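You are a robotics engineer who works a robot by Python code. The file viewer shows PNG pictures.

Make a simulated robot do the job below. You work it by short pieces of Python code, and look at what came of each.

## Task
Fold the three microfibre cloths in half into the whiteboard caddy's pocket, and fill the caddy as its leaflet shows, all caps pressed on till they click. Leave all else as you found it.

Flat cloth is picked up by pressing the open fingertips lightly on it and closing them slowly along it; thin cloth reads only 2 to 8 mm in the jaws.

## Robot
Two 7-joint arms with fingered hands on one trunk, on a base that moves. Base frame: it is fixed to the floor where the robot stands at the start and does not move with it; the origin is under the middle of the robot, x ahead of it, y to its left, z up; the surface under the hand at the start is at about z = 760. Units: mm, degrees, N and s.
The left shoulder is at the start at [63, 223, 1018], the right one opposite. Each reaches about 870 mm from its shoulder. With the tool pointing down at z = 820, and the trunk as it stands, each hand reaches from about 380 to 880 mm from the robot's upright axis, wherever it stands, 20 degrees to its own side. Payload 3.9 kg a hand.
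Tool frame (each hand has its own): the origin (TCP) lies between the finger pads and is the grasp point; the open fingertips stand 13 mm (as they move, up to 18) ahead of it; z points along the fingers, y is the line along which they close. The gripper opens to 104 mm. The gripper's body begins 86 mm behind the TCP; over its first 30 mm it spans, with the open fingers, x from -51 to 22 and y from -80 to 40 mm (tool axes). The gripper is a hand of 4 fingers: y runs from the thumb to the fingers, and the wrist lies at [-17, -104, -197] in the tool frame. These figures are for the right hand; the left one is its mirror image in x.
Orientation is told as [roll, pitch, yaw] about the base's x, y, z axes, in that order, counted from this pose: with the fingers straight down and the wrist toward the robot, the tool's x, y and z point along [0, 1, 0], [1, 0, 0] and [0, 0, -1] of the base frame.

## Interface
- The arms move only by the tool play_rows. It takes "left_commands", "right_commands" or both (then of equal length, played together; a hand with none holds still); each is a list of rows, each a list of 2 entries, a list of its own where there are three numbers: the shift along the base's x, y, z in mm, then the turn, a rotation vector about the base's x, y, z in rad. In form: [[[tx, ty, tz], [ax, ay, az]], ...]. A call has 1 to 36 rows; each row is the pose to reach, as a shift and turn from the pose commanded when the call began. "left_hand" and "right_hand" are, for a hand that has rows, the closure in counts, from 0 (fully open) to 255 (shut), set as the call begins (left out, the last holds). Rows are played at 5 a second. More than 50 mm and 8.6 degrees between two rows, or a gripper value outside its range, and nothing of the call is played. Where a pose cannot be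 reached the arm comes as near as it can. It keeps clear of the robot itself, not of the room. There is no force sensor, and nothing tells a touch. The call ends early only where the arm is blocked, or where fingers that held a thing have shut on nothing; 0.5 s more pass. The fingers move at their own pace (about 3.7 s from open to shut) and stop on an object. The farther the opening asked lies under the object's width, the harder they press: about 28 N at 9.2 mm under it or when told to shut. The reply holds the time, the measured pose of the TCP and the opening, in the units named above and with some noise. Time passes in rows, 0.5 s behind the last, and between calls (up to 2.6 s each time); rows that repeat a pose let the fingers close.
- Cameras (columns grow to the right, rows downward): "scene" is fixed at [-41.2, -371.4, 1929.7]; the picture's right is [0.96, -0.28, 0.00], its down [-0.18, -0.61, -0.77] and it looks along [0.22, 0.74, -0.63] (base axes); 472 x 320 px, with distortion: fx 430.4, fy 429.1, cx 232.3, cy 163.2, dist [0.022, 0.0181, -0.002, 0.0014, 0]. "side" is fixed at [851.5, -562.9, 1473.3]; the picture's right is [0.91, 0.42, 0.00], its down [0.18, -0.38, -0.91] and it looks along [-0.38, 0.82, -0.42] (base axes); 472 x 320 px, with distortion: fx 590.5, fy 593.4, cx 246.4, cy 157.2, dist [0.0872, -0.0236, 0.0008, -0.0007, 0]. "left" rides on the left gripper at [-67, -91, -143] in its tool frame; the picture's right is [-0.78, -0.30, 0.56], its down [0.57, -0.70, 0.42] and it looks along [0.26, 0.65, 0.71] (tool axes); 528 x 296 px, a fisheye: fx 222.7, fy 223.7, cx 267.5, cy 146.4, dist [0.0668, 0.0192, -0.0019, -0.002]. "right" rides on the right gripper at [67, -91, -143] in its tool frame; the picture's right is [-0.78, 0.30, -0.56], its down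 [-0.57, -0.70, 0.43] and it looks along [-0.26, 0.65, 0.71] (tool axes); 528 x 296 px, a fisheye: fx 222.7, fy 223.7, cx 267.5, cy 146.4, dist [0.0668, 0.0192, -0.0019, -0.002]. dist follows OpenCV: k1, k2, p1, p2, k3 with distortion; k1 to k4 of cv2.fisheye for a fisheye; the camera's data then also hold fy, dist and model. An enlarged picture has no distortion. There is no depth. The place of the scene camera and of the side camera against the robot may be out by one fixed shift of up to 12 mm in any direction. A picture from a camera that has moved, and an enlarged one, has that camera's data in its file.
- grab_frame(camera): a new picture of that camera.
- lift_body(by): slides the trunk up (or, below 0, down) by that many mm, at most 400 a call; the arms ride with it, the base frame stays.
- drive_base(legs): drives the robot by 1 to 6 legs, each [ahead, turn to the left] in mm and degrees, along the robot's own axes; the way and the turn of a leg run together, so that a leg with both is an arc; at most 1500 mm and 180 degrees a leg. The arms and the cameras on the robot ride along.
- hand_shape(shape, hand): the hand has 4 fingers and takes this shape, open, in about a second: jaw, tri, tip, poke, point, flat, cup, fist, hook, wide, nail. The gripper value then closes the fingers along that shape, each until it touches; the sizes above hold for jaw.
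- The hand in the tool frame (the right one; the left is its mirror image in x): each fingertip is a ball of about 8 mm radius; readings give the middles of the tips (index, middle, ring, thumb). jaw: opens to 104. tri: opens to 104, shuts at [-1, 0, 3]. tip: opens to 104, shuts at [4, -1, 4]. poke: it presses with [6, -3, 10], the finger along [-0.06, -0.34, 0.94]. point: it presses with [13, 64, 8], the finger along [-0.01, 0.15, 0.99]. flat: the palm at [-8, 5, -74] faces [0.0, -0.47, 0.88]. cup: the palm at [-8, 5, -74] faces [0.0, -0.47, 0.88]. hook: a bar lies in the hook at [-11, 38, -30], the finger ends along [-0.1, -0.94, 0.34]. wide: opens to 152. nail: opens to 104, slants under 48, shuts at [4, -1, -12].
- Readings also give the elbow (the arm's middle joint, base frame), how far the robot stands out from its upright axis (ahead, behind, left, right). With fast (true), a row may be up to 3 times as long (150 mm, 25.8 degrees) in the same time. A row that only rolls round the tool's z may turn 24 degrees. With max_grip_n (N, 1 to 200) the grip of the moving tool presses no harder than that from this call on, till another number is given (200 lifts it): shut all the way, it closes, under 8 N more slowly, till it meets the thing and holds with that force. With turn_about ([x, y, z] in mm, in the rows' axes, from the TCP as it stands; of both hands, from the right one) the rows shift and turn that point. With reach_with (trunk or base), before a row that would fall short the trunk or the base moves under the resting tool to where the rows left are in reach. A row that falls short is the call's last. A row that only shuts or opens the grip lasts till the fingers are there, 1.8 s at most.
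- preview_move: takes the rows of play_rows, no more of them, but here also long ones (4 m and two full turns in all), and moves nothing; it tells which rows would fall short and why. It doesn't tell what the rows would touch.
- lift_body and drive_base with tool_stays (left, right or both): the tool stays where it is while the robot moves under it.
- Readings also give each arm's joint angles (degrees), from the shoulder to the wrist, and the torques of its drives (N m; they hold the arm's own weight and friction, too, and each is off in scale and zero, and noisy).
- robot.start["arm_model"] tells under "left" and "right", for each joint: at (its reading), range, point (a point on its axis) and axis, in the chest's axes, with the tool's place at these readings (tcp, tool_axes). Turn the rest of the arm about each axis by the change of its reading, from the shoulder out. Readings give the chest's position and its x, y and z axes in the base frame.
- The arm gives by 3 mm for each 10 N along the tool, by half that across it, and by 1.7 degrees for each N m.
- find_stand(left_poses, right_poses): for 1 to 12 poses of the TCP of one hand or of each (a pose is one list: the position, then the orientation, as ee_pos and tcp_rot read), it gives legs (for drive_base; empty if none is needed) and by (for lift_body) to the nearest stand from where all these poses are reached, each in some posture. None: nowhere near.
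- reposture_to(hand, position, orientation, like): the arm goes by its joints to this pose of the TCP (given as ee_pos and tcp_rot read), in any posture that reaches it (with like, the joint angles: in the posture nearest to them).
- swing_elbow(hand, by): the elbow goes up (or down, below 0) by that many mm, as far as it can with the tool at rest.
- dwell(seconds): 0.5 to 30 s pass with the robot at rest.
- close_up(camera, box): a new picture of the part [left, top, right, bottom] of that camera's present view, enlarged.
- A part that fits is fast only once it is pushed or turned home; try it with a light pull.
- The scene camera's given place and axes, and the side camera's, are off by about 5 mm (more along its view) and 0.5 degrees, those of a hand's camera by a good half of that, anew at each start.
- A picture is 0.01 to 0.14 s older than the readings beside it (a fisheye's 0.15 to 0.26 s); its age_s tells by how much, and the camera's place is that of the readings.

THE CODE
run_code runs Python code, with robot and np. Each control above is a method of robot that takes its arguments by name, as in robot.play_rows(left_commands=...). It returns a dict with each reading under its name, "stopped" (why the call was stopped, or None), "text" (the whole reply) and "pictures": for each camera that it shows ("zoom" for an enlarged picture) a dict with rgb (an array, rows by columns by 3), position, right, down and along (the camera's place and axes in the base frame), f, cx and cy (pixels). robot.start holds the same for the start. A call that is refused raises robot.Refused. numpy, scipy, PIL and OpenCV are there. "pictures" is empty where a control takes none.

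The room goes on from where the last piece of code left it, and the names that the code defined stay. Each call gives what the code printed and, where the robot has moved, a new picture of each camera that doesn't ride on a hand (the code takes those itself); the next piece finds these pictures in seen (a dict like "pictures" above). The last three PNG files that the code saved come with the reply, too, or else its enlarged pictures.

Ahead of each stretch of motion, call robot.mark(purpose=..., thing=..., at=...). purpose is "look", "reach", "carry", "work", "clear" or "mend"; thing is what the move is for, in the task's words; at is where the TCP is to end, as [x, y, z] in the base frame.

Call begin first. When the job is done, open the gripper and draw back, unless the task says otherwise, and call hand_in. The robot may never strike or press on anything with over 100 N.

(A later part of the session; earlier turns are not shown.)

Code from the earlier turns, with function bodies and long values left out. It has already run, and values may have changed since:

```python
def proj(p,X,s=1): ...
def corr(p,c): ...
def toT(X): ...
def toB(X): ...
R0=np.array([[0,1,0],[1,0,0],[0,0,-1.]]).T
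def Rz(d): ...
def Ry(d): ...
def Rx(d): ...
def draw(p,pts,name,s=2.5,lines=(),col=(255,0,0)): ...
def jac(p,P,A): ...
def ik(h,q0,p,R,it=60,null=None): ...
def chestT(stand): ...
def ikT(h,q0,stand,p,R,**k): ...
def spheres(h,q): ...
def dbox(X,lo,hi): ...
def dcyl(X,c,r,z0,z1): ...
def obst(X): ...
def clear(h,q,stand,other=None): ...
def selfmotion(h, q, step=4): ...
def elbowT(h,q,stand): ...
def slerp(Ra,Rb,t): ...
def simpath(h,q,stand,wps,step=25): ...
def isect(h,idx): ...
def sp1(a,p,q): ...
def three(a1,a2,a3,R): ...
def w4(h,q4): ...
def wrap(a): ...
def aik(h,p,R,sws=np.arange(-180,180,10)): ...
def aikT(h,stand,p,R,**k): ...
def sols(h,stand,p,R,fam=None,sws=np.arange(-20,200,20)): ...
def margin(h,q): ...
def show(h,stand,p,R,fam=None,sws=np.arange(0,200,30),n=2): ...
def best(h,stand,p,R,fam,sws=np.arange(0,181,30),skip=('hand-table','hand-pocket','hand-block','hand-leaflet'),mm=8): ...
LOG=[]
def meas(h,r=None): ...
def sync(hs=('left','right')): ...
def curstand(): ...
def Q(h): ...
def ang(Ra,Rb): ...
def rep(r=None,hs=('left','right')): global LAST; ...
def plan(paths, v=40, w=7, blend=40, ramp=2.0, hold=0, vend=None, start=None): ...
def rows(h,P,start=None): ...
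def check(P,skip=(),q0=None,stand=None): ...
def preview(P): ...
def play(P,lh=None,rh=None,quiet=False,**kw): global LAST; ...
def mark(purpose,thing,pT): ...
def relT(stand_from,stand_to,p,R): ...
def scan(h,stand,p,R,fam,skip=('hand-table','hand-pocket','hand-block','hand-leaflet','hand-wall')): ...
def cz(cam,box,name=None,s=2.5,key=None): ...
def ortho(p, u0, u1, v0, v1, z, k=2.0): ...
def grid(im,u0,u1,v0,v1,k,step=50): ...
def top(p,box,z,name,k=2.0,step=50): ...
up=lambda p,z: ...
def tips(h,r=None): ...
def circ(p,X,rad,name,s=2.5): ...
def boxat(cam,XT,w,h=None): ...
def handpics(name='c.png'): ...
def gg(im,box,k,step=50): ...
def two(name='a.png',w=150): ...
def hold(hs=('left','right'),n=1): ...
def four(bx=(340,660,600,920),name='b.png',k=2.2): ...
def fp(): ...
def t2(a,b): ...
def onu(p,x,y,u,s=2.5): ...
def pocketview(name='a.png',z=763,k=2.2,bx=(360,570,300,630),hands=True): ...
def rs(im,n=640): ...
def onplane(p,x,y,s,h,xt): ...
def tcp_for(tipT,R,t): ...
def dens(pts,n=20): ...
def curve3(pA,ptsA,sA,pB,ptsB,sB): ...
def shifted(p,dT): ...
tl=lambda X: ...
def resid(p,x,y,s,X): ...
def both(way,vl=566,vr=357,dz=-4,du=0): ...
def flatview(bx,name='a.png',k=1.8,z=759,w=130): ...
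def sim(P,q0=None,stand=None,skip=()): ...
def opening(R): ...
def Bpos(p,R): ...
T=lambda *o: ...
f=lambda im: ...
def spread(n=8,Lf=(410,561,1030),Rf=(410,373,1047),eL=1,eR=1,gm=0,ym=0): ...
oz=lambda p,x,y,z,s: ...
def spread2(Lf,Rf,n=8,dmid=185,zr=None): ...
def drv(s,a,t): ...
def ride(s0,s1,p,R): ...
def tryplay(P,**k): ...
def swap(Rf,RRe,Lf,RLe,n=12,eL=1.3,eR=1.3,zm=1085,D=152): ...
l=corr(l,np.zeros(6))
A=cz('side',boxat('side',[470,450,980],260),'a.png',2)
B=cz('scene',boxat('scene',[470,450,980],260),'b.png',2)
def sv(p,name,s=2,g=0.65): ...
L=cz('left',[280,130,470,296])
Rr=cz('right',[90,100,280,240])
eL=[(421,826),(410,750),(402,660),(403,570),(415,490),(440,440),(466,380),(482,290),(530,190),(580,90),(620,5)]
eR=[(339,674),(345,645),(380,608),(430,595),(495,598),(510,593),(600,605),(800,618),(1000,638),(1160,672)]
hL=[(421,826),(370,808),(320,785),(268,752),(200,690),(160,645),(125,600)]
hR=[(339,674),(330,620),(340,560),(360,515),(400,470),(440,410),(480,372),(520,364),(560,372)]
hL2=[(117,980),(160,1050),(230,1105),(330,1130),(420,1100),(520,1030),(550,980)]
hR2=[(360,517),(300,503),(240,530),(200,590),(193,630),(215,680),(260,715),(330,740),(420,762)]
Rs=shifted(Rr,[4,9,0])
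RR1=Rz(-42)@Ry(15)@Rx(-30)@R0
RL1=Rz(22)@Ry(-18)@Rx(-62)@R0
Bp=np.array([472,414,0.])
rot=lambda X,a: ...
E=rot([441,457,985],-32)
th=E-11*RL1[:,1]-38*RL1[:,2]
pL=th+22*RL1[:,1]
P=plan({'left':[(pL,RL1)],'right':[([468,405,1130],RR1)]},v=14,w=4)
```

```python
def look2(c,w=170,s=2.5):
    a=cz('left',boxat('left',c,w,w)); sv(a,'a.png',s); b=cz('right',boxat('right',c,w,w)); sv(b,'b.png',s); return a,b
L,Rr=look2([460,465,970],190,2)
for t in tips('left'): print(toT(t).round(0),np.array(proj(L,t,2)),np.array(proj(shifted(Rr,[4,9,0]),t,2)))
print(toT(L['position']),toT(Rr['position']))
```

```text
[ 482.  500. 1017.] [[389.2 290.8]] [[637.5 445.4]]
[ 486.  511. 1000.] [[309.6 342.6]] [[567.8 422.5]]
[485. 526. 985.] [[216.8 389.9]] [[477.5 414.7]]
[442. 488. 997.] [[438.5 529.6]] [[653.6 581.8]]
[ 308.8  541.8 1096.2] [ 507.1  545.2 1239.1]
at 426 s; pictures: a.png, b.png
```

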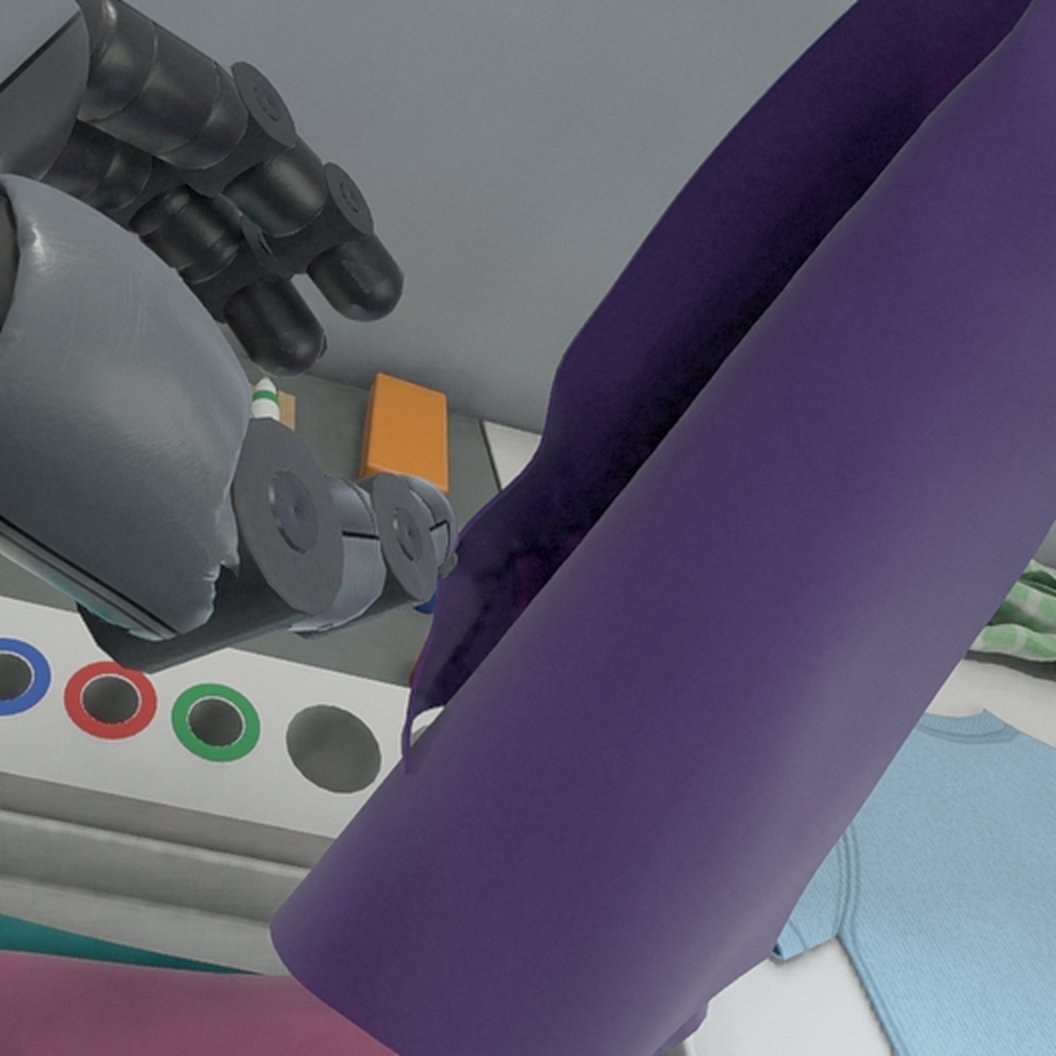

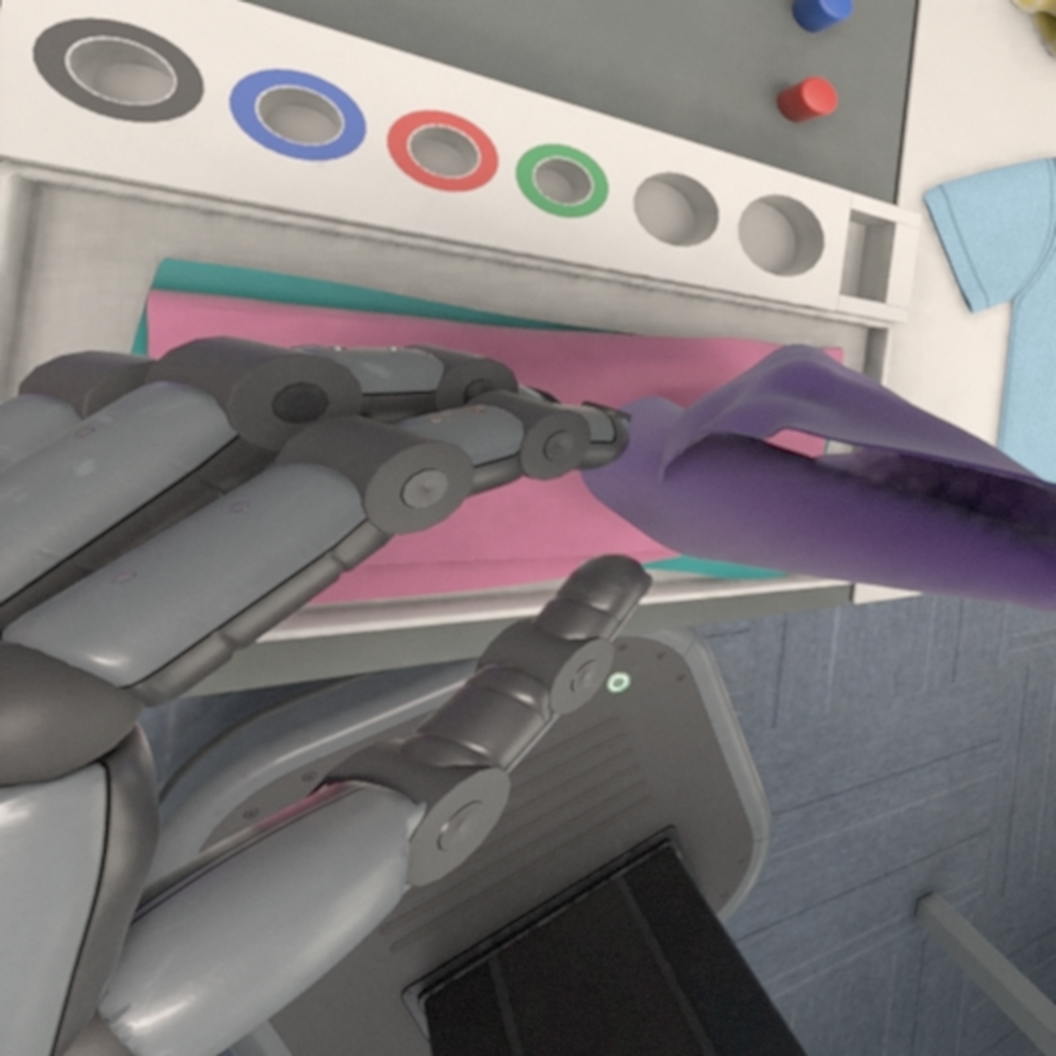

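```python
hl=np.array([oz(L,x,y,802.3,2) for x,y in[(110,699),(216,722),(333,748)]]); hr=np.array([oz(Rr,x,y,802.3,2) for x,y in[(443,151),(562,180),(676,208)]])
print(hl,hr,(hl-hr).mean(0))
for sh in([2,5,0],[3,9,0]):
    Rs=shifted(Rr,sh)
    print(sh,'idx',T((L,365,283,2),(Rs,598,437,2)),'th',T((L,422,522,2),(Rs,612,590,2)))
    print('A',T((L,410,772,2),(Rs,665,478,2)),'crease',T((L,540,440,2),(Rs,803,430,2)))
Rs=shifted(Rr,[2.5,7,0])
eL=[(410,772),(404,740),(412,690),(435,610),(458,545),(490,500),(525,470),(540,440),(555,375),(610,285),(700,165)]
eR=[(665,478),(672,458),(700,435),(730,430),(765,440),(782,428),(803,430),(830,440),(900,452),(1000,472),(1054,482)]
print(curve3(L,eL,2,Rs,eR,2))
```

```text
[[572.7 520.4 802.3]
 [571.4 483.2 802.3]
 [569.7 440.9 802.3]] [[569.8 513.8 802.3]
 [569.2 476.5 802.3]
 [568.4 433.4 802.3]] [2.1 6.9 0. ]
[2, 5, 0] idx (array([ 482.5,  504.7, 1017.6]), [0.5, 0.5]) th (array([439.2, 493.3, 999.5]), [0.8, 0.8])
A (array([457.4, 466. , 926.3]), [1.0, 1.0]) crease (array([484.5, 453.4, 993.9]), [5.2, 5.2])
[3, 9, 0] idx (array([ 483.1,  506.5, 1017. ]), [1.5, 1.5]) th (array([439.6, 495.2, 998.9]), [2.8, 2.8])
A (array([457.9, 467.8, 925.6]), [1.0, 1.0]) crease (array([485.1, 455. , 993.1]), [3.3, 3.3])
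[[ 457.7  467.   925.9    0. ]
 [ 458.9  469.6  932.8    0.8]
 [ 460.7  472.2  944.1    0.3]
 [ 472.8  469.7  954.2    0. ]
 [ 478.5  468.2  966.9    0. ]
 [ 481.2  464.6  977.7    0. ]
 [ 480.3  460.7  987.3    0. ]
 [ 481.   460.2  994.5    0. ]
 [ 485.6  460.8 1007.3    0. ]
 [ 485.4  458.3 1029.4    0.1]
 [ 485.7  451.7 1057.5    0.1]]
at 426 s; pictures: none, as the robot has not moved
```

```python
off=np.array([22,7,6.])
P=plan({'left':[(np.array(t)+off,RL1) for t in ([467,459,990],[478,448,977],[479,452,950])]},v=9,blend=10)
check(P)
mark('reach','purple cloth, free corner',P['left'][-1][0]); play(P)
```

```text
sim left rows 12 err 0.1 margin 17 q [ 18.  17. -40. 114.  10. -35.  74.] el [ 14. 692. 870.] [(92, 'elbow-chest', 8), (106, 'fore-chest', 4), (156, 'elbow-disp', 0), (160, 'hand-pocket', 11)]
t 428.6 stopped: None stand [ -57.6  361.2   21.1 1131.8]
  NOTE ["left joints allow a turn about the tool's z of: [340.0, -60.0]"]
  left [501.8 458.7 955.3] rpy [-62.  -18.2  21.8] err [ 0.8 -0.3 -0.7] 0.3 w 31.9 q [ 18.  17. -41. 114.  11. -34.  74.] el [ 14. 693. 871.] [(93, 'elbow-chest'), (159, 'hand-pocket')]
at 429 s; pictures: scene, side
```

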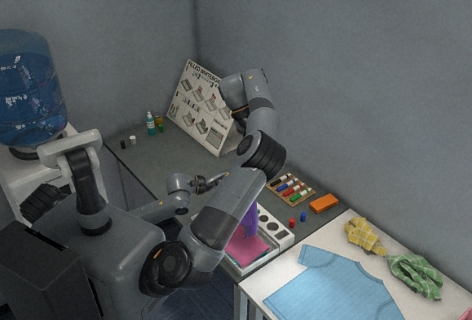

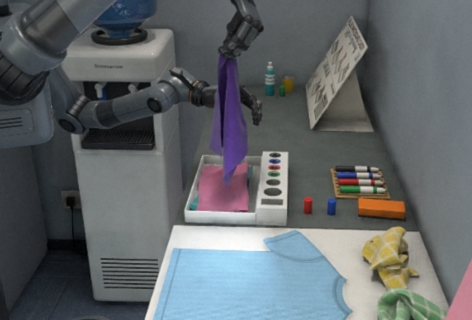

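```python
L,Rr=look2([485,458,945],130,2)
for t in tips('left'): print(toT(t).round(0),np.array(proj(L,t,2)),np.array(proj(shifted(Rr,[2.5,7,0]),t,2)))
```

```text
[523. 459. 968.] [[557.  123.7]] [[716.7 364.1]]
[527. 470. 951.] [[431.8 204.8]] [[627.1 337.4]]
[526. 485. 936.] [[286.  278.8]] [[515.1 325.7]]
[482. 447. 947.] [[633.9 498.8]] [[720.2 560.4]]
at 429 s; pictures: a.png, b.png
```

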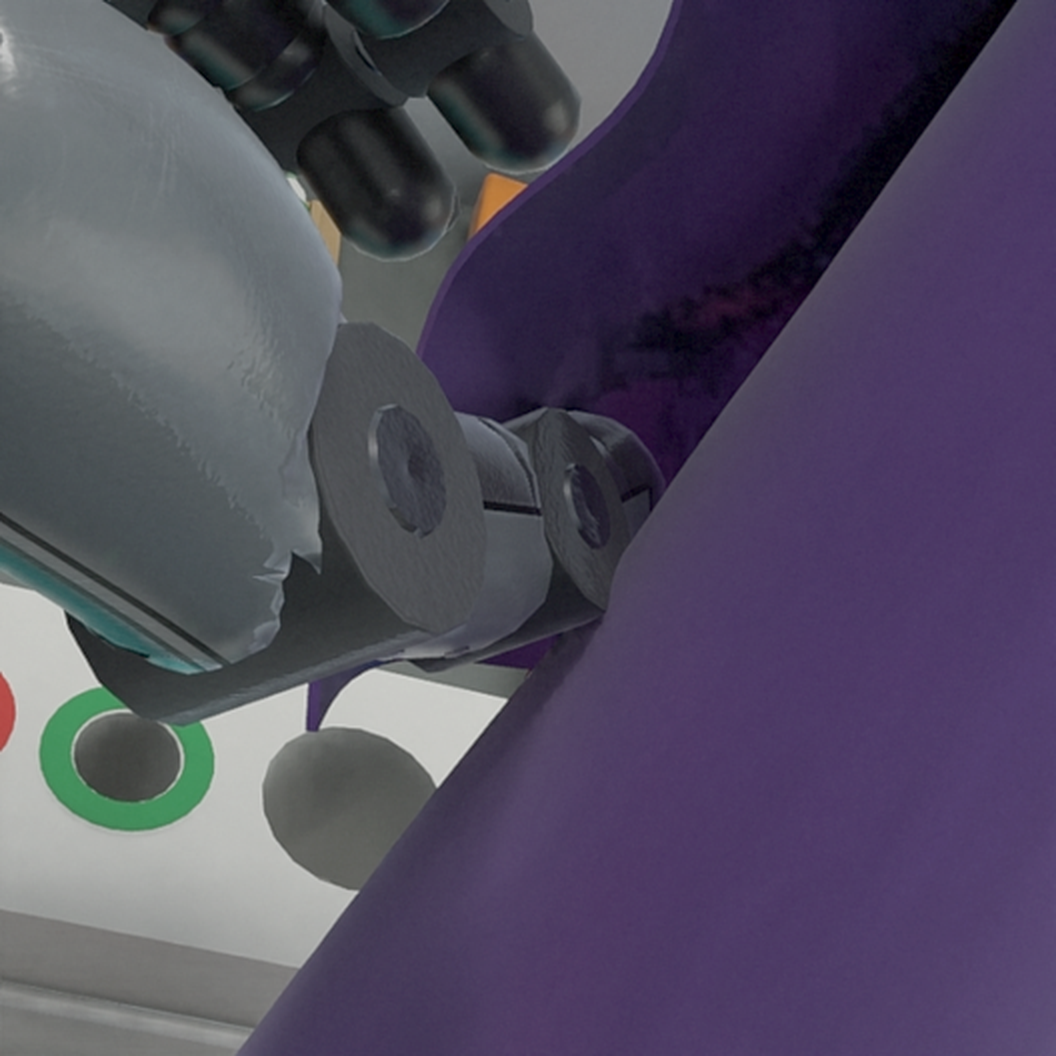

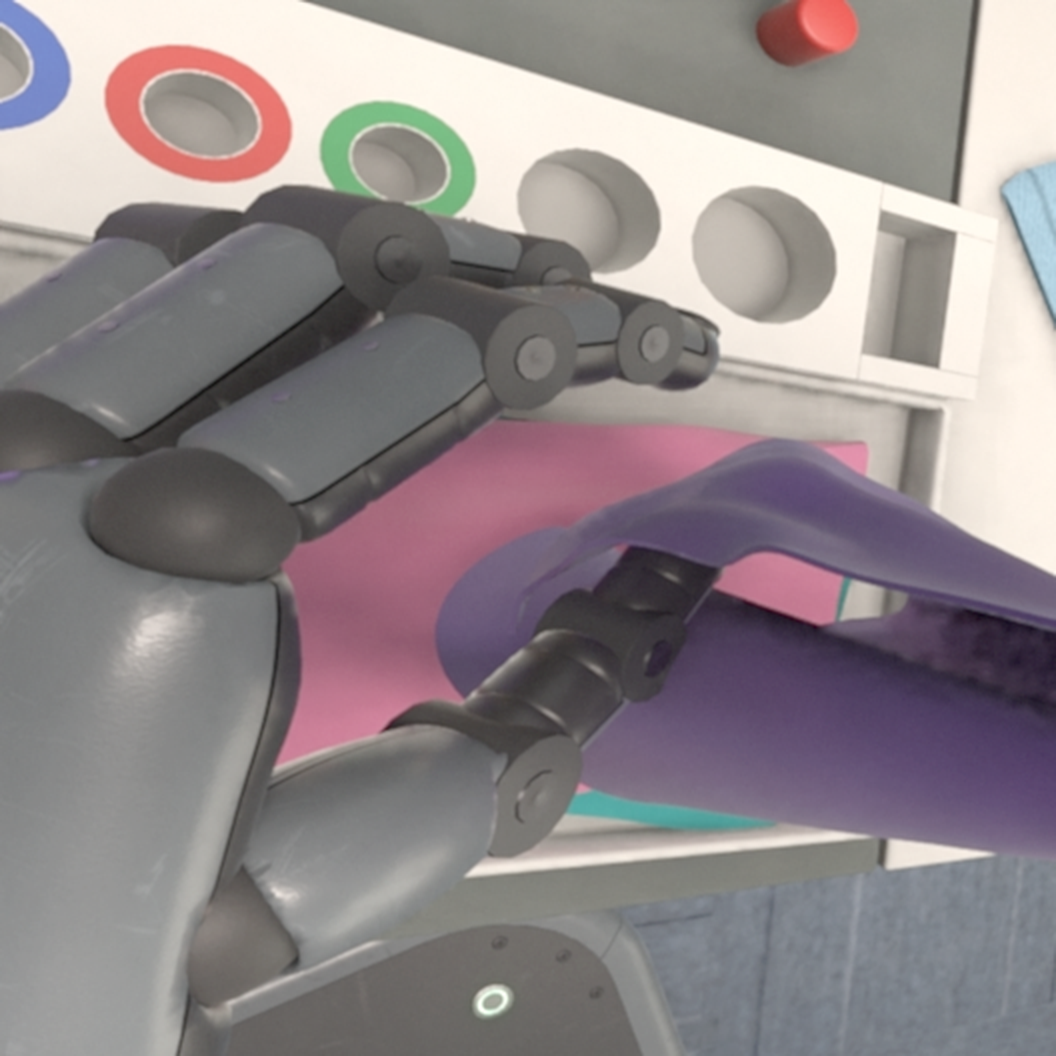

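```python
L,Rr=look2([485,458,945],130,2)
Rs=shifted(Rr,[2.5,7,0])
print('A',T((L,313,730,2),(Rs,520,628,2)))
eL=[(420,358),(435,300),(470,240),(540,180),(610,118),(650,70),(675,10)]
eR=[(520,628),(525,595),(560,568),(620,544),(670,552),(715,568),(750,552),(790,550),(840,572),(900,585),(1050,625)]
print(curve3(L,eL,2,Rs,eR,2))
hL=[(318,728),(330,695),(360,672),(400,662),(480,664),(535,668)]
hR=[(520,628),(525,595),(550,560),(590,518),(640,494),(690,476),(740,448),(790,438),(830,452)]
print(curve3(L,hL,2,Rs,hR,2))
```

```text
A (array([464.5, 475.7, 927.2]), [0.8, 0.8])
[[483.4 473.5 957.5   0. ]
 [484.7 473.7 963.5   0. ]
 [486.7 472.1 969.8   0. ]
 [486.5 467.6 978.2   0. ]
 [485.1 463.5 987.1   0. ]
 [486.9 461.2 992.2   0. ]
 [489.  460.4 998.    0. ]]
[[473.5 472.6 918.5   0. ]
 [476.1 472.  920.5   0. ]
 [481.1 468.7 919.3   0. ]
 [487.6 463.2 915.5   0. ]
 [493.9 452.3 911.6   0. ]
 [497.5 444.6 909.3   0.1]]
at 429 s; pictures: a.png, b.png
```

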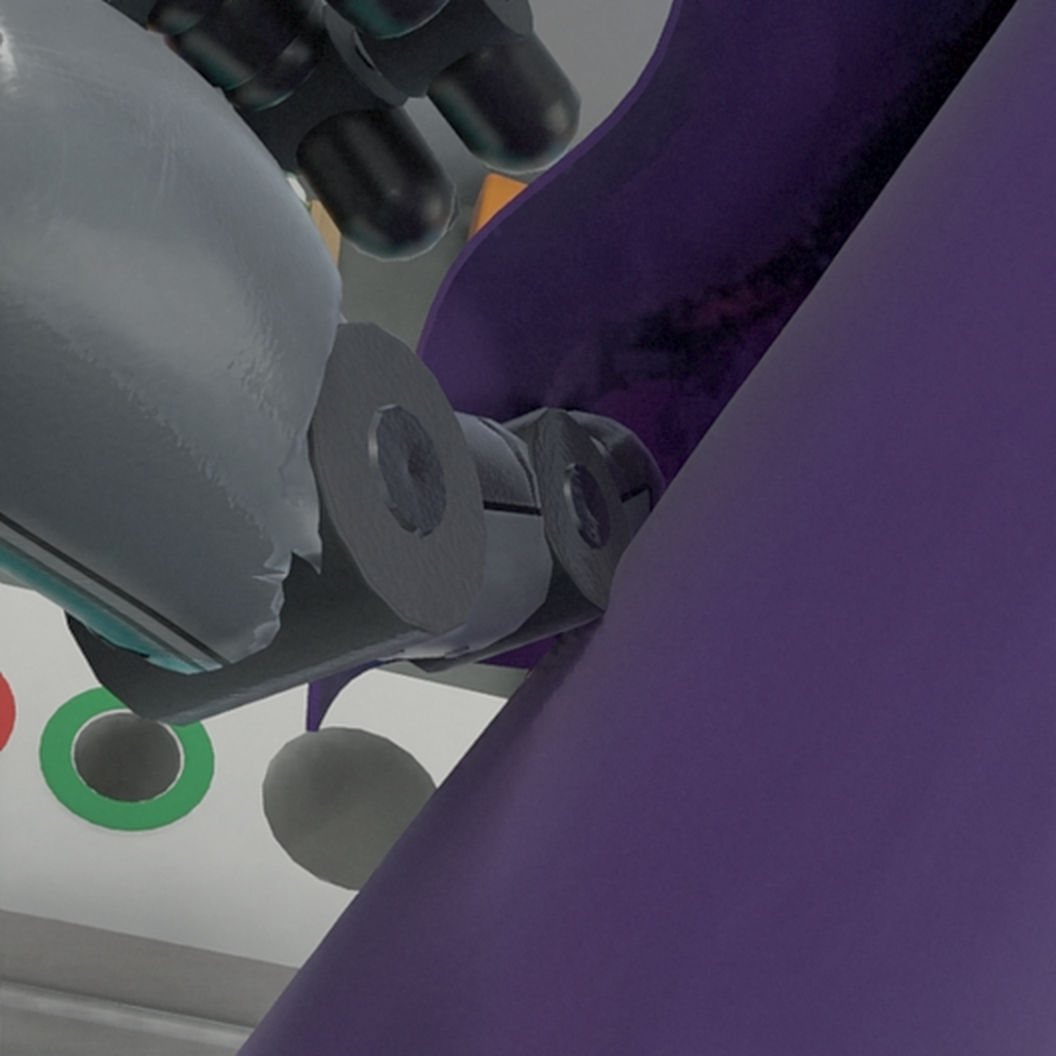

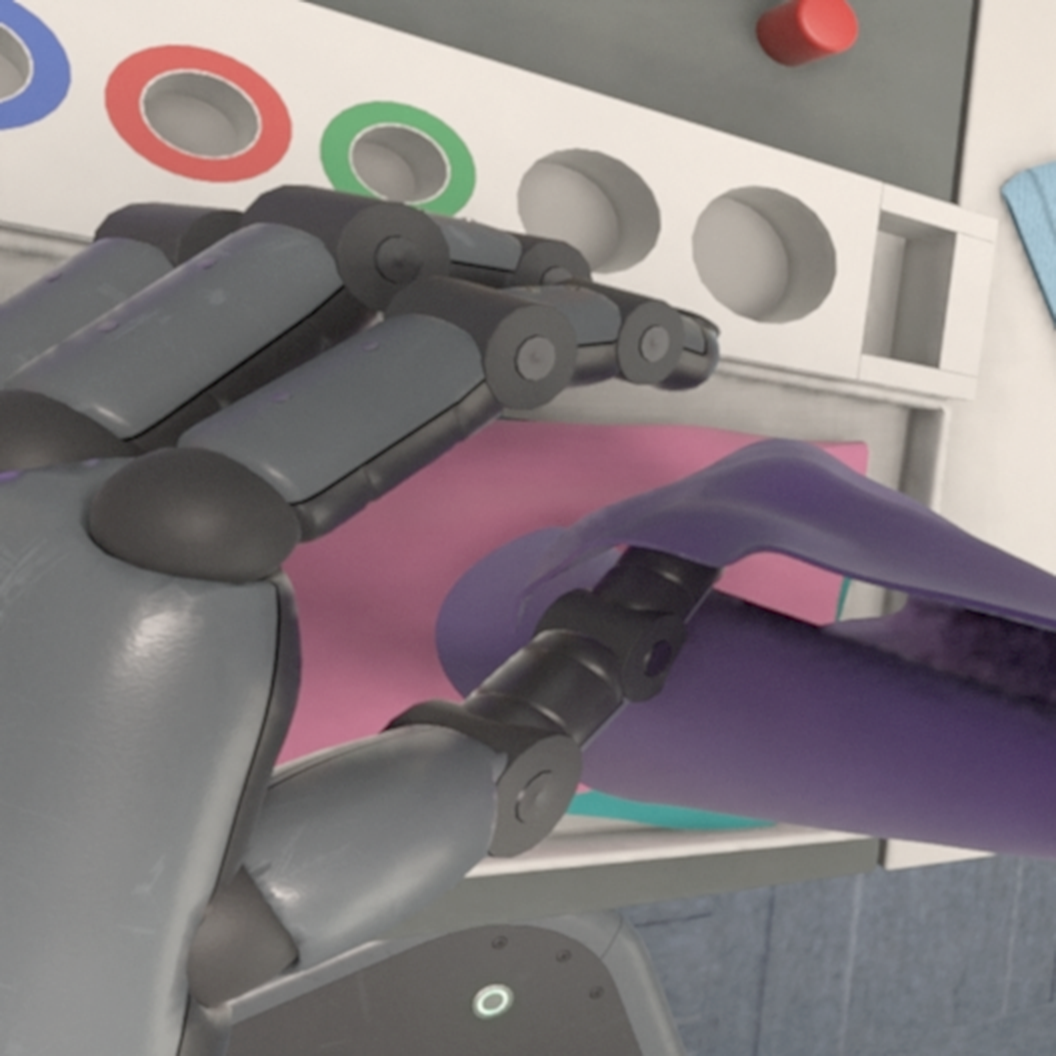

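```python
P=plan({'left':[([495,466,940],RL1)]},v=8)
mark('reach','purple cloth, free corner',P['left'][-1][0]); play(P,quiet=True)
tryplay(hold(['left'],3),lh=255,max_grip_n=14)
L,Rr=look2([490,462,945],130,2)
```

```text
t 432.0 stopped: None stand [ -57.7  361.2   21.1 1131.8]
  NOTE ["left joints allow a turn about the tool's z of: [340.0, -60.0]"]
  left [495.7 466.1 939.2] rpy [-62.  -18.2  21.8] err [ 0.7  0.1 -0.8] 0.3 w 0.0 q [ 16.  19. -41. 114.  11. -32.  73.] el [  1. 697. 869.] [(94, 'fore-chest'), (143, 'hand-pocket')]
at 432 s; pictures: scene, side, a.png, b.png
```

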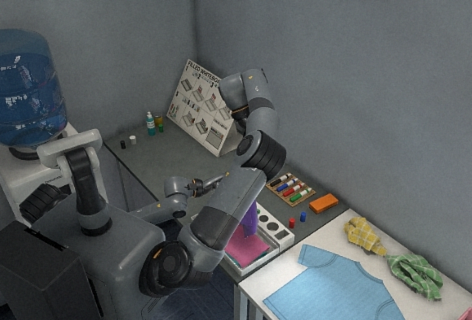

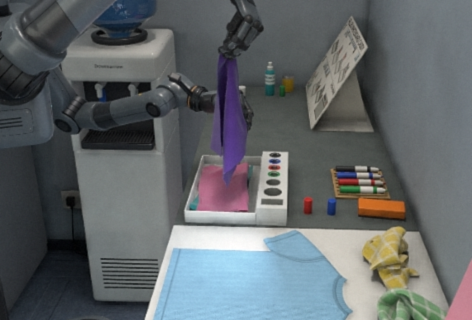

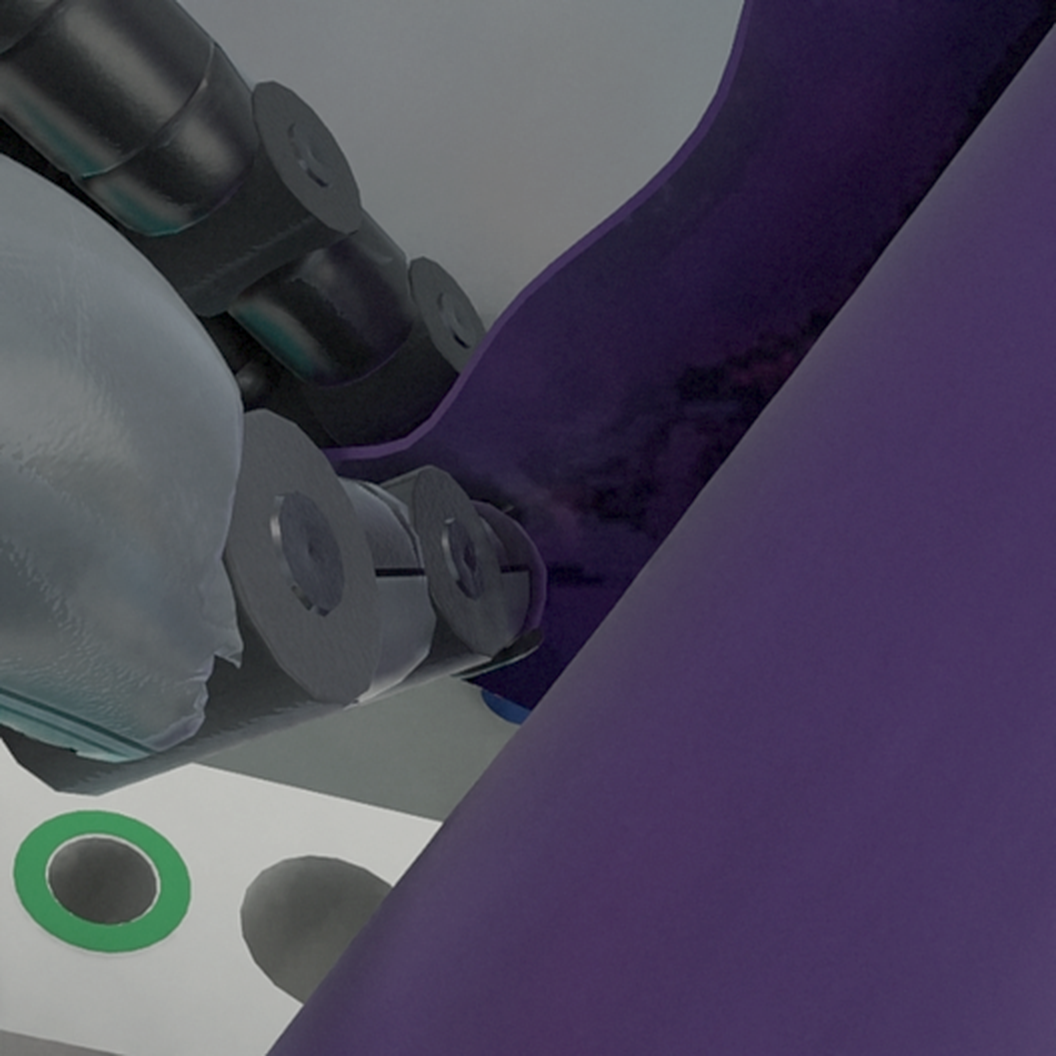

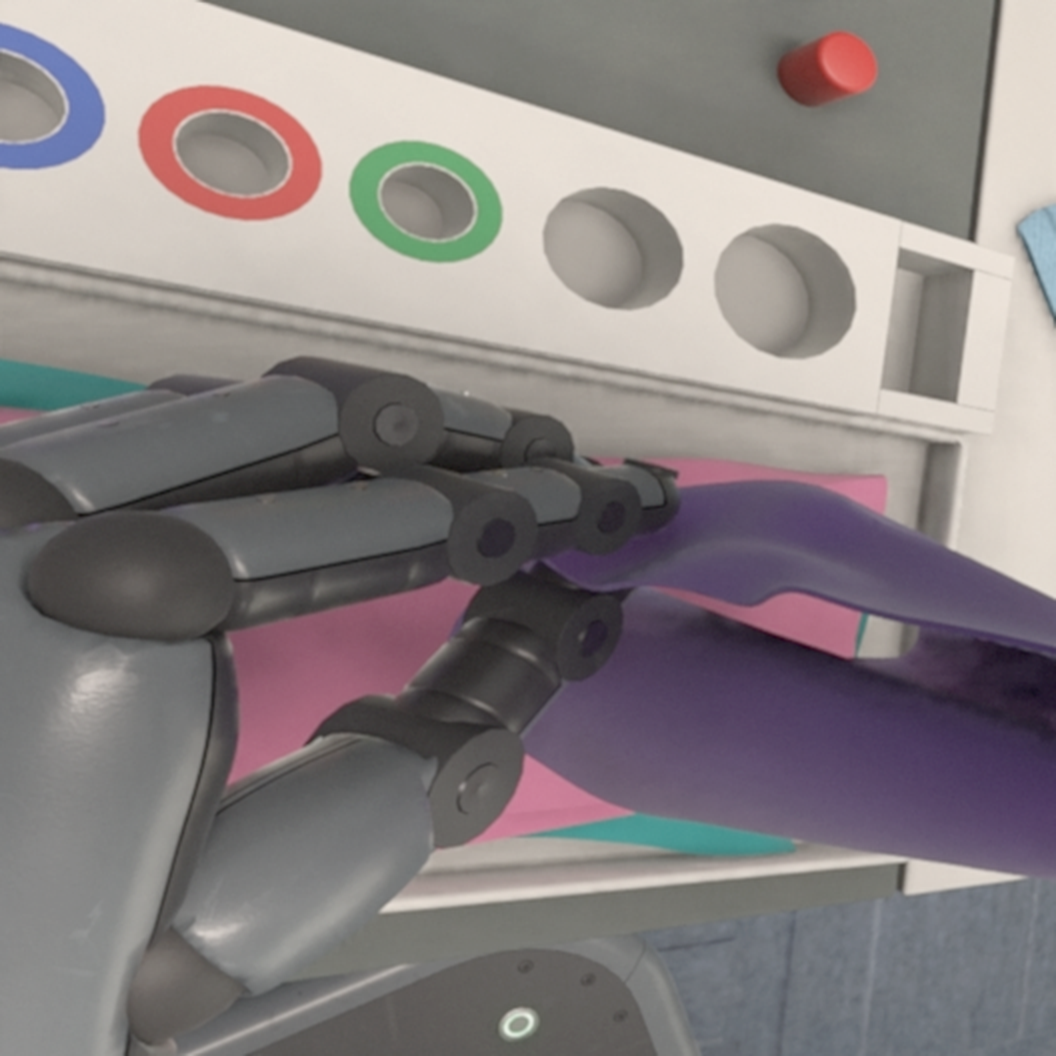

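```python
RLf=Rz(-15)@Ry(-13)@Rx(-14)@R0; RRf=Rz(-35)@Ry(-12)@Rx(-5)@R0
WL=[(491,481,953),(476,514,978),(456,544,1012),(432,560,1040),(408,563,1046)]
WR=[(465,403,1128),(454,396,1122),(440,385,1114),(424,370,1090),(406,361,1046)]
fr=[.1,.32,.56,.8,1]
P=plan({'left':[(p,slerp(RL1,RLf,t)) for p,t in zip(WL,fr)],'right':[(p,slerp(RR1,RRf,t)) for p,t in zip(WR,fr)]},v=16,w=4,blend=20)
print([round(np.linalg.norm(a[0]-b[0])) for a,b in zip(P['left'],P['right'])])
q=check(P); preview(P)
```

```text
[199, 194, 190, 188, 187, 186, 187, 188, 190, 192, 194, 196, 198, 200, 202]
  sim left rows 15 err 0.1 margin 10 q [ 49.  62. -36. 134.  66. -61.  45.] el [  30.  868. 1078.] [(32, 'elbow-jug', 14), (41, 'elbow-disp', 9), (64, 'cam-owrist', 14), (67, 'hand-ocam', 13)]
  sim right rows 15 err 0.1 margin 3 q [ 144.   58. -123.  120.  -84.   94.  -55.] el [ 277.  148. 1390.] [(64, 'wrist-ocam', 14), (67, 'cam-ohand', 13), (80, 'cam-ocam', 11), (168, 'wrist-chest', 14)]
  preview: every row is in reach
at 432 s; pictures: scene, side
```

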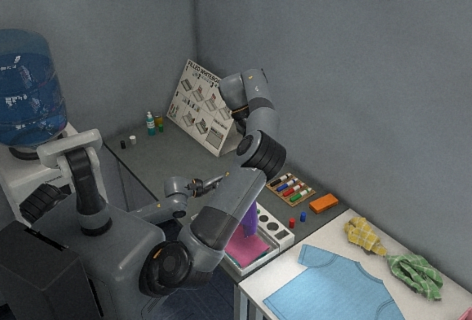

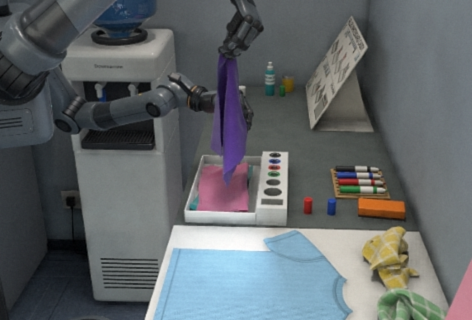

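```python
print(list(LOG[-1].keys()))
for r in LOG:
    try:
        pr=toT(np.array(r['right_ee_pos']))
        if abs(pr[0]-406)<4 and abs(pr[1]-361)<5 and abs(pr[2]-1042)<6: print(r.get('time',r.get('t')),pr.round(0),np.round(r['right_joints'] if 'right_joints' in r else 0))
    except Exception as e: pass
RLw=Rz(-12)@Ry(-2)@Rx(-14)@R0; RRw=Rz(-28)@Ry(-3)@Rx(-3)@R0
st={'left':P['left'][-1],'right':P['right'][-1]}
P2=plan({'left':[((378,560,1010),RLw),((412,560,980),RLf),((528,560,878),RLf),((442,560,806),Rz(-16)@Ry(-21)@Rx(-8)@R0),((428,560,797),Rz(-16)@Ry(-28)@Rx(-8)@R0)],
 'right':[((376,357,1015),RRw),((408,357,988),RRf),((525,357,885),RRf),((441,357,808),Rz(-35)@Ry(-19)@Rx(-5)@R0),((429,357,798),Rz(-35)@Ry(-26)@Rx(-5)@R0)]},v=20,start=st)
check(P2,q0=q)
```

```text
['stopped', 'text', 'time_s', 'left_ee_pos', 'left_tcp_rot', 'left_width', 'left_shape', 'left_fingertips', 'left_joint angles', 'left_joint torques', 'left_elbow', 'right_ee_pos', 'right_tcp_rot', 'right_width', 'right_shape', 'right_fingertips', 'right_joint angles', 'right_joint torques', 'right_elbow', "left joints allow a turn about the tool's z of", 'trunk travel left (down, up)', 'robot x, y, heading', 'stands out', 'chest position', 'chest axes']
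None [ 406.  360. 1042.] 0
  sim left rows 21 err 0.0 margin 9 q [ 15.  45. -51. 116.  10. -26.  40.] el [-52. 797. 923.] [(32, 'elbow-jug', 0), (39, 'cam-owrist', 20), (41, 'elbow-disp', 5), (56, 'hand-pocket', 20)]
  sim right rows 21 err 0.0 margin 16 q [ 110.   21. -131.  104. -104.   90.  -21.] el [ 355.  318. 1232.] [(39, 'wrist-ocam', 20), (59, 'cam-ocam', 2), (62, 'hand-pocket', 20), (91, 'hand-table', 20)]
at 432 s; pictures: none, as the robot has not moved
```

```python
for r in LOG:
    if 'right_ee_pos' not in r: continue
    pr=toT(np.array(r['right_ee_pos']))
    if 300<pr[1]<380 and 360<pr[0]<540 and r['right_width']<3: print(round(r['time_s']),pr.round(0),np.round(r['right_joint angles']),toT(np.array(r['right_elbow'])).round(0),np.round(r['left_joint angles']))
```

```text
129 [ 425.  354. 1034.] [  89.   90.  -66.  129. -100.   88.  -99.] [ 302.   -4. 1239.] [ 30.  15. -29. 133.   7. -94.  28.]
132 [ 427.  356. 1024.] [ 115.   59.  -98.  119. -104.  115.  -56.] [ 352.  144. 1302.] [ 26.  12. -14. 132.  32. -89.  19.]
160 [ 430.  361. 1020.] [ 137.   58. -121.  118.  -90.   94.  -54.] [ 302.  151. 1369.] [ 38.  47. -29. 132.  50. -68.  36.]
165 [453. 356. 966.] [ 130.   54. -124.  116.  -95.   89.  -50.] [ 324.  167. 1346.] [ 34.  44. -36. 126.  43. -61.  33.]
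170 [432. 356. 968.] [ 130.   54. -122.  119.  -94.   90.  -48.] [ 321.  168. 1350.] [ 28.  48. -34. 136.  41. -62.  36.]
175 [ 394.  356. 1005.] [ 136.   56. -120.  124.  -88.   94.  -47.] [ 302.  156. 1370.] [ 35.  50. -30. 137.  51. -72.  39.]
181 [522. 356. 882.] [ 117.   47. -127.  102. -103.   80.  -51.] [ 360.  200. 1295.] [ 40.  35. -44. 105.  43. -54.  27.]
187 [411. 355. 795.] [ 107.   24. -128.  111. -111.   92.   -9.] [ 365.  301. 1226.] [ 10.  38. -44. 117.  14. -32.  27.]
190 [477. 354. 839.] [ 114.   41. -128.  107. -106.   81.  -38.] [ 367.  225. 1278.] [ 32.  37. -46. 109.  36. -49.  28.]
193 [528. 354. 880.] [ 117.   47. -128.  101. -103.   78.  -52.] [ 360.  200. 1295.] [ 43.  33. -46. 100.  44. -52.  26.]
195 [465. 354. 828.] [ 113.   38. -128.  109. -107.   83.  -32.] [ 368.  241. 1269.] [ 28.  38. -46. 111.  32. -46.  28.]
197 [411. 353. 785.] [ 106.   27. -128.  111. -111.   90.  -14.] [ 369.  290. 1225.] [ 14.  40. -46. 116.  20. -36.  28.]
255 [ 410.  372. 1047.] [ 131.   60. -109.  119.  -90.  103.  -55.] [ 313.  140. 1355.] [ 38.  46. -26. 133.  58. -73.  37.]
258 [ 397.  357. 1023.] [ 130.   61. -110.  123.  -91.  102.  -50.] [ 318.  135. 1348.] [ 30.  46. -31. 137.  50. -69.  38.]
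262 [532. 357. 889.] [ 111.   51. -119.  101. -108.   85.  -55.] [ 370.  176. 1275.] [ 44.  30. -45.  97.  50. -58.  25.]
264 [437. 359. 804.] [ 105.   48. -121.  116. -116.   79.  -35.] [ 381.  186. 1244.] [ 45.  31. -46.  96.  67. -77.  26.]
266 [429. 359. 791.] [ 103.   46. -121.  116. -118.   80.  -33.] [ 384.  193. 1234.] [ 45.  30. -47.  93.  66. -76.  24.]
325 [ 406.  360. 1042.] [ 139.   60. -118.  121.  -87.   97.  -54.] [ 292.  141. 1376.] [ 48.  62. -35. 134.  65. -61.  45.]
333 [ 376.  356. 1011.] [ 137.   68. -117.  130.  -88.   89.  -56.] [ 294.  100. 1360.] [ 49.  62. -39. 136.  67. -69.  50.]
341 [526. 356. 880.] [ 115.   48. -126.  101. -104.   80.  -52.] [ 364.  195. 1289.] [ 47.  42. -53. 103.  51. -44.  32.]
347 [441. 356. 803.] [ 108.   32. -127.  110. -112.   87.  -22.] [ 372.  265. 1242.] [ 23.  46. -53. 116.  20. -35.  39.]
349 [434. 356. 794.] [ 106.   26. -128.  110. -115.   93.  -15.] [ 368.  295. 1223.] [ 15.  43. -50. 115.  11. -26.  38.]
at 432 s; pictures: none, as the robot has not moved
```

```python
mark('work','purple cloth, spread for folding',WL[-1]); tryplay(P)
```

```text
t 435.7 stopped: None stand [ -57.6  361.2   21.1 1132.3]
  NOTE ["left joints allow a turn about the tool's z of: [210.0, -40.0]", "right joints allow a turn about the tool's z of: [250.0, -90.0]"]
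  left [ 408.4  563.  1046. ] rpy [-14.2 -13.  -15.1] err [ 0.4 -0.   0. ] 0.2 w 0.0 q [ 49.  62. -35. 134.  66. -61.  44.] el [  29.  868. 1077.] [(33, 'elbow-jug'), (55, 'elbow-disp')]
  right [ 406.6  361.1 1045.1] rpy [ -5.3 -11.7 -35.2] err [ 0.6  0.1 -0.9] 0.5 w 0.0 q [ 144.   57. -123.  120.  -84.   93.  -55.] el [ 276.  149. 1391.] [(64, 'wrist-ocam'), (170, 'wrist-chest')]
at 436 s; pictures: scene, side
```

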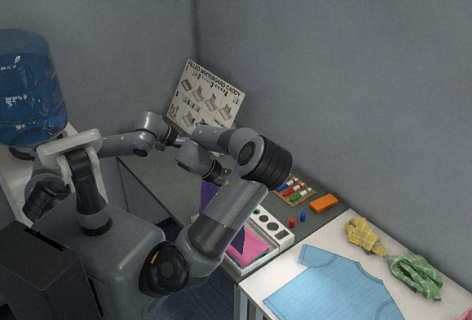

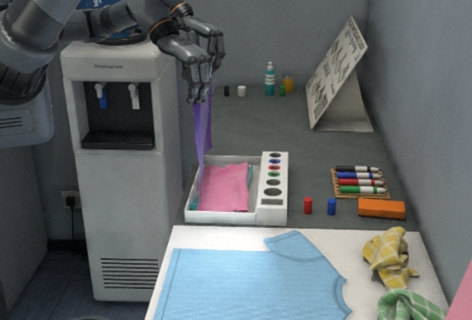

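```python
l,rr=handpics('c.png'); l=corr(l,np.zeros(6)); rr=corr(rr,np.zeros(6))
A=cz('side',boxat('side',[420,460,900],220),'a.png',2)
B=cz('scene',boxat('scene',[420,460,880],220),'b.png',2)
```

```text
at 437 s; pictures: c.png, a.png, b.png
```

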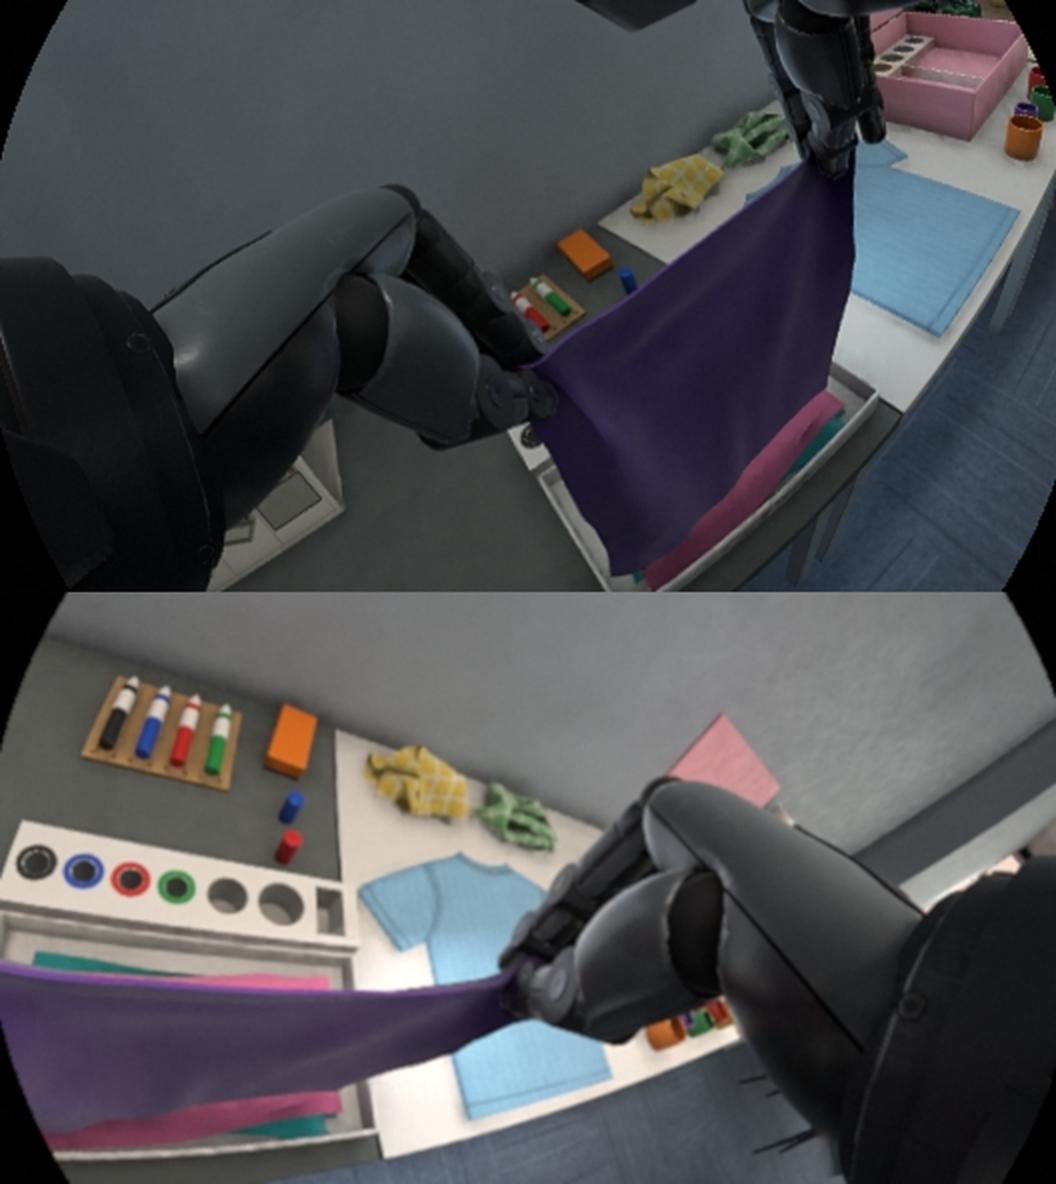

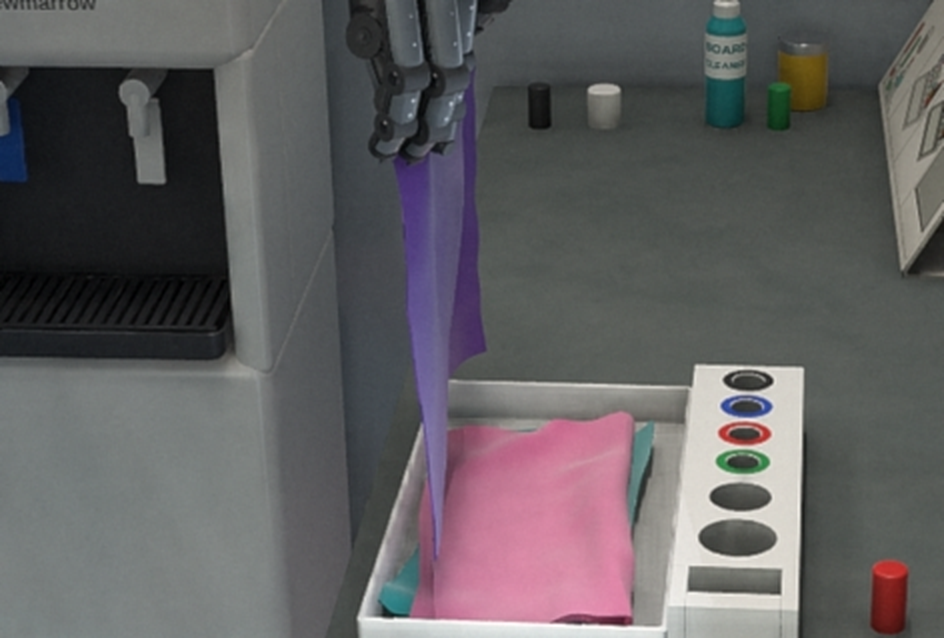

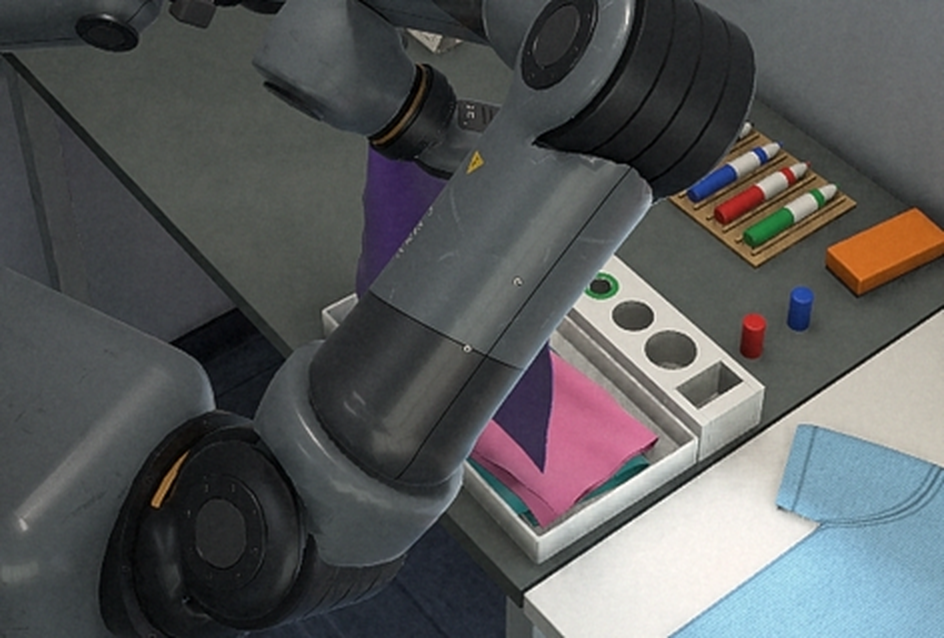

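```python
print('right corner',T((A,438,560,2),(B,542,472,2)),T((A,438,560,2),(l,826,390,2)),T((l,826,390,2),(shifted(rr,[2.5,7,0]),336,1091-592,2)))
print('left corner',T((A,486,350,2),(l,611,575,2)))
rs=shifted(rr,[2.5,7,0])
print(curve3(l,[(640,570),(680,540),(720,500),(760,455),(800,412)],2,rs,[(45,1135-592),(100,1120-592),(160,1112-592),(220,1102-592),(280,1095-592),(336,1091-592)],2))
print('pink near edge',[oz(rs,x,y-592,775,2) for x,y in[(50,1148),(130,1140),(200,1131),(280,1118),(340,1113)]])
print('near wall',[oz(rs,x,y-592,786,2) for x,y in[(70,1156),(200,1146),(370,1131)]])
```

```text
right corner (array([409.3, 359.3, 800.8]), [0.6, 0.6]) (array([410.4, 360.1, 801.2]), [0.8, 0.8]) (array([405. , 367.1, 816.6]), [1.8, 1.8])
left corner (array([410.9, 606.8, 813.7]), [0.7, 0.7])
[[392.4 574.  813.9  13.1]
 [384.9 549.1 854.7   0. ]
 [395.2 505.9 834.8   0.2]
 [400.8 457.9 833.    0.1]
 [403.1 407.7 832.8   0.3]]
pink near edge [array([381. , 565.8, 775. ]), array([384.9, 511.9, 775. ]), array([388.2, 462.4, 775. ]), array([392.4, 400.3, 775. ]), array([390.4, 348.8, 775. ])]
near wall [array([375.2, 551.2, 786. ]), array([377. , 464.5, 786. ]), array([371. , 329.6, 786. ])]
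at 437 s; pictures: none, as the robot has not moved
```

```python
P=plan({'left':[((400,560,1012),slerp(RLf,RLw,.5)),((379,559,1009),RLw)],'right':[((398,358,1024),slerp(RRf,RRw,.5)),((376,357,1021),RRw)]},v=9,w=3,blend=6)
check(P)
mark('work','purple cloth, hem to the pocket wall',(379,559,1009)); tryplay(P)
```

```text
sim left rows 8 err 0.1 margin 8 q [ 50.  62. -39. 136.  68. -69.  50.] el [  35.  867. 1080.] [(33, 'elbow-jug', 0), (53, 'elbow-disp', 3), (55, 'cam-ocam', 7), (65, 'cam-owrist', 0)]
  sim right rows 8 err 0.1 margin 15 q [ 143.   66. -123.  129.  -85.   86.  -58.] el [ 276.  105. 1378.] [(55, 'cam-ocam', 7), (65, 'wrist-ocam', 0), (138, 'wrist-chest', 7), (295, 'hand-pocket', 6)]
t 438.9 stopped: None stand [ -57.7  361.3   21.1 1132.3]
  NOTE ["left joints allow a turn about the tool's z of: [210.0, -80.0]", "right joints allow a turn about the tool's z of: [260.0, -80.0]"]
  left [ 379.7  558.9 1008.4] rpy [-14.   -2.  -12.2] err [ 0.7 -0.1 -0.6] 0.2 w 0.0 q [ 50.  62. -39. 135.  68. -70.  50.] el [  35.  867. 1079.] [(34, 'elbow-jug'), (55, 'cam-ocam')]
  right [ 377.   357.2 1020.3] rpy [ -3.2  -3.1 -28.1] err [ 1.   0.2 -0.7] 0.2 w 0.0 q [ 143.   66. -122.  129.  -85.   86.  -58.] el [ 278.  106. 1377.] [(55, 'cam-ocam'), (139, 'wrist-chest')]
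at 439 s; pictures: scene, side
```

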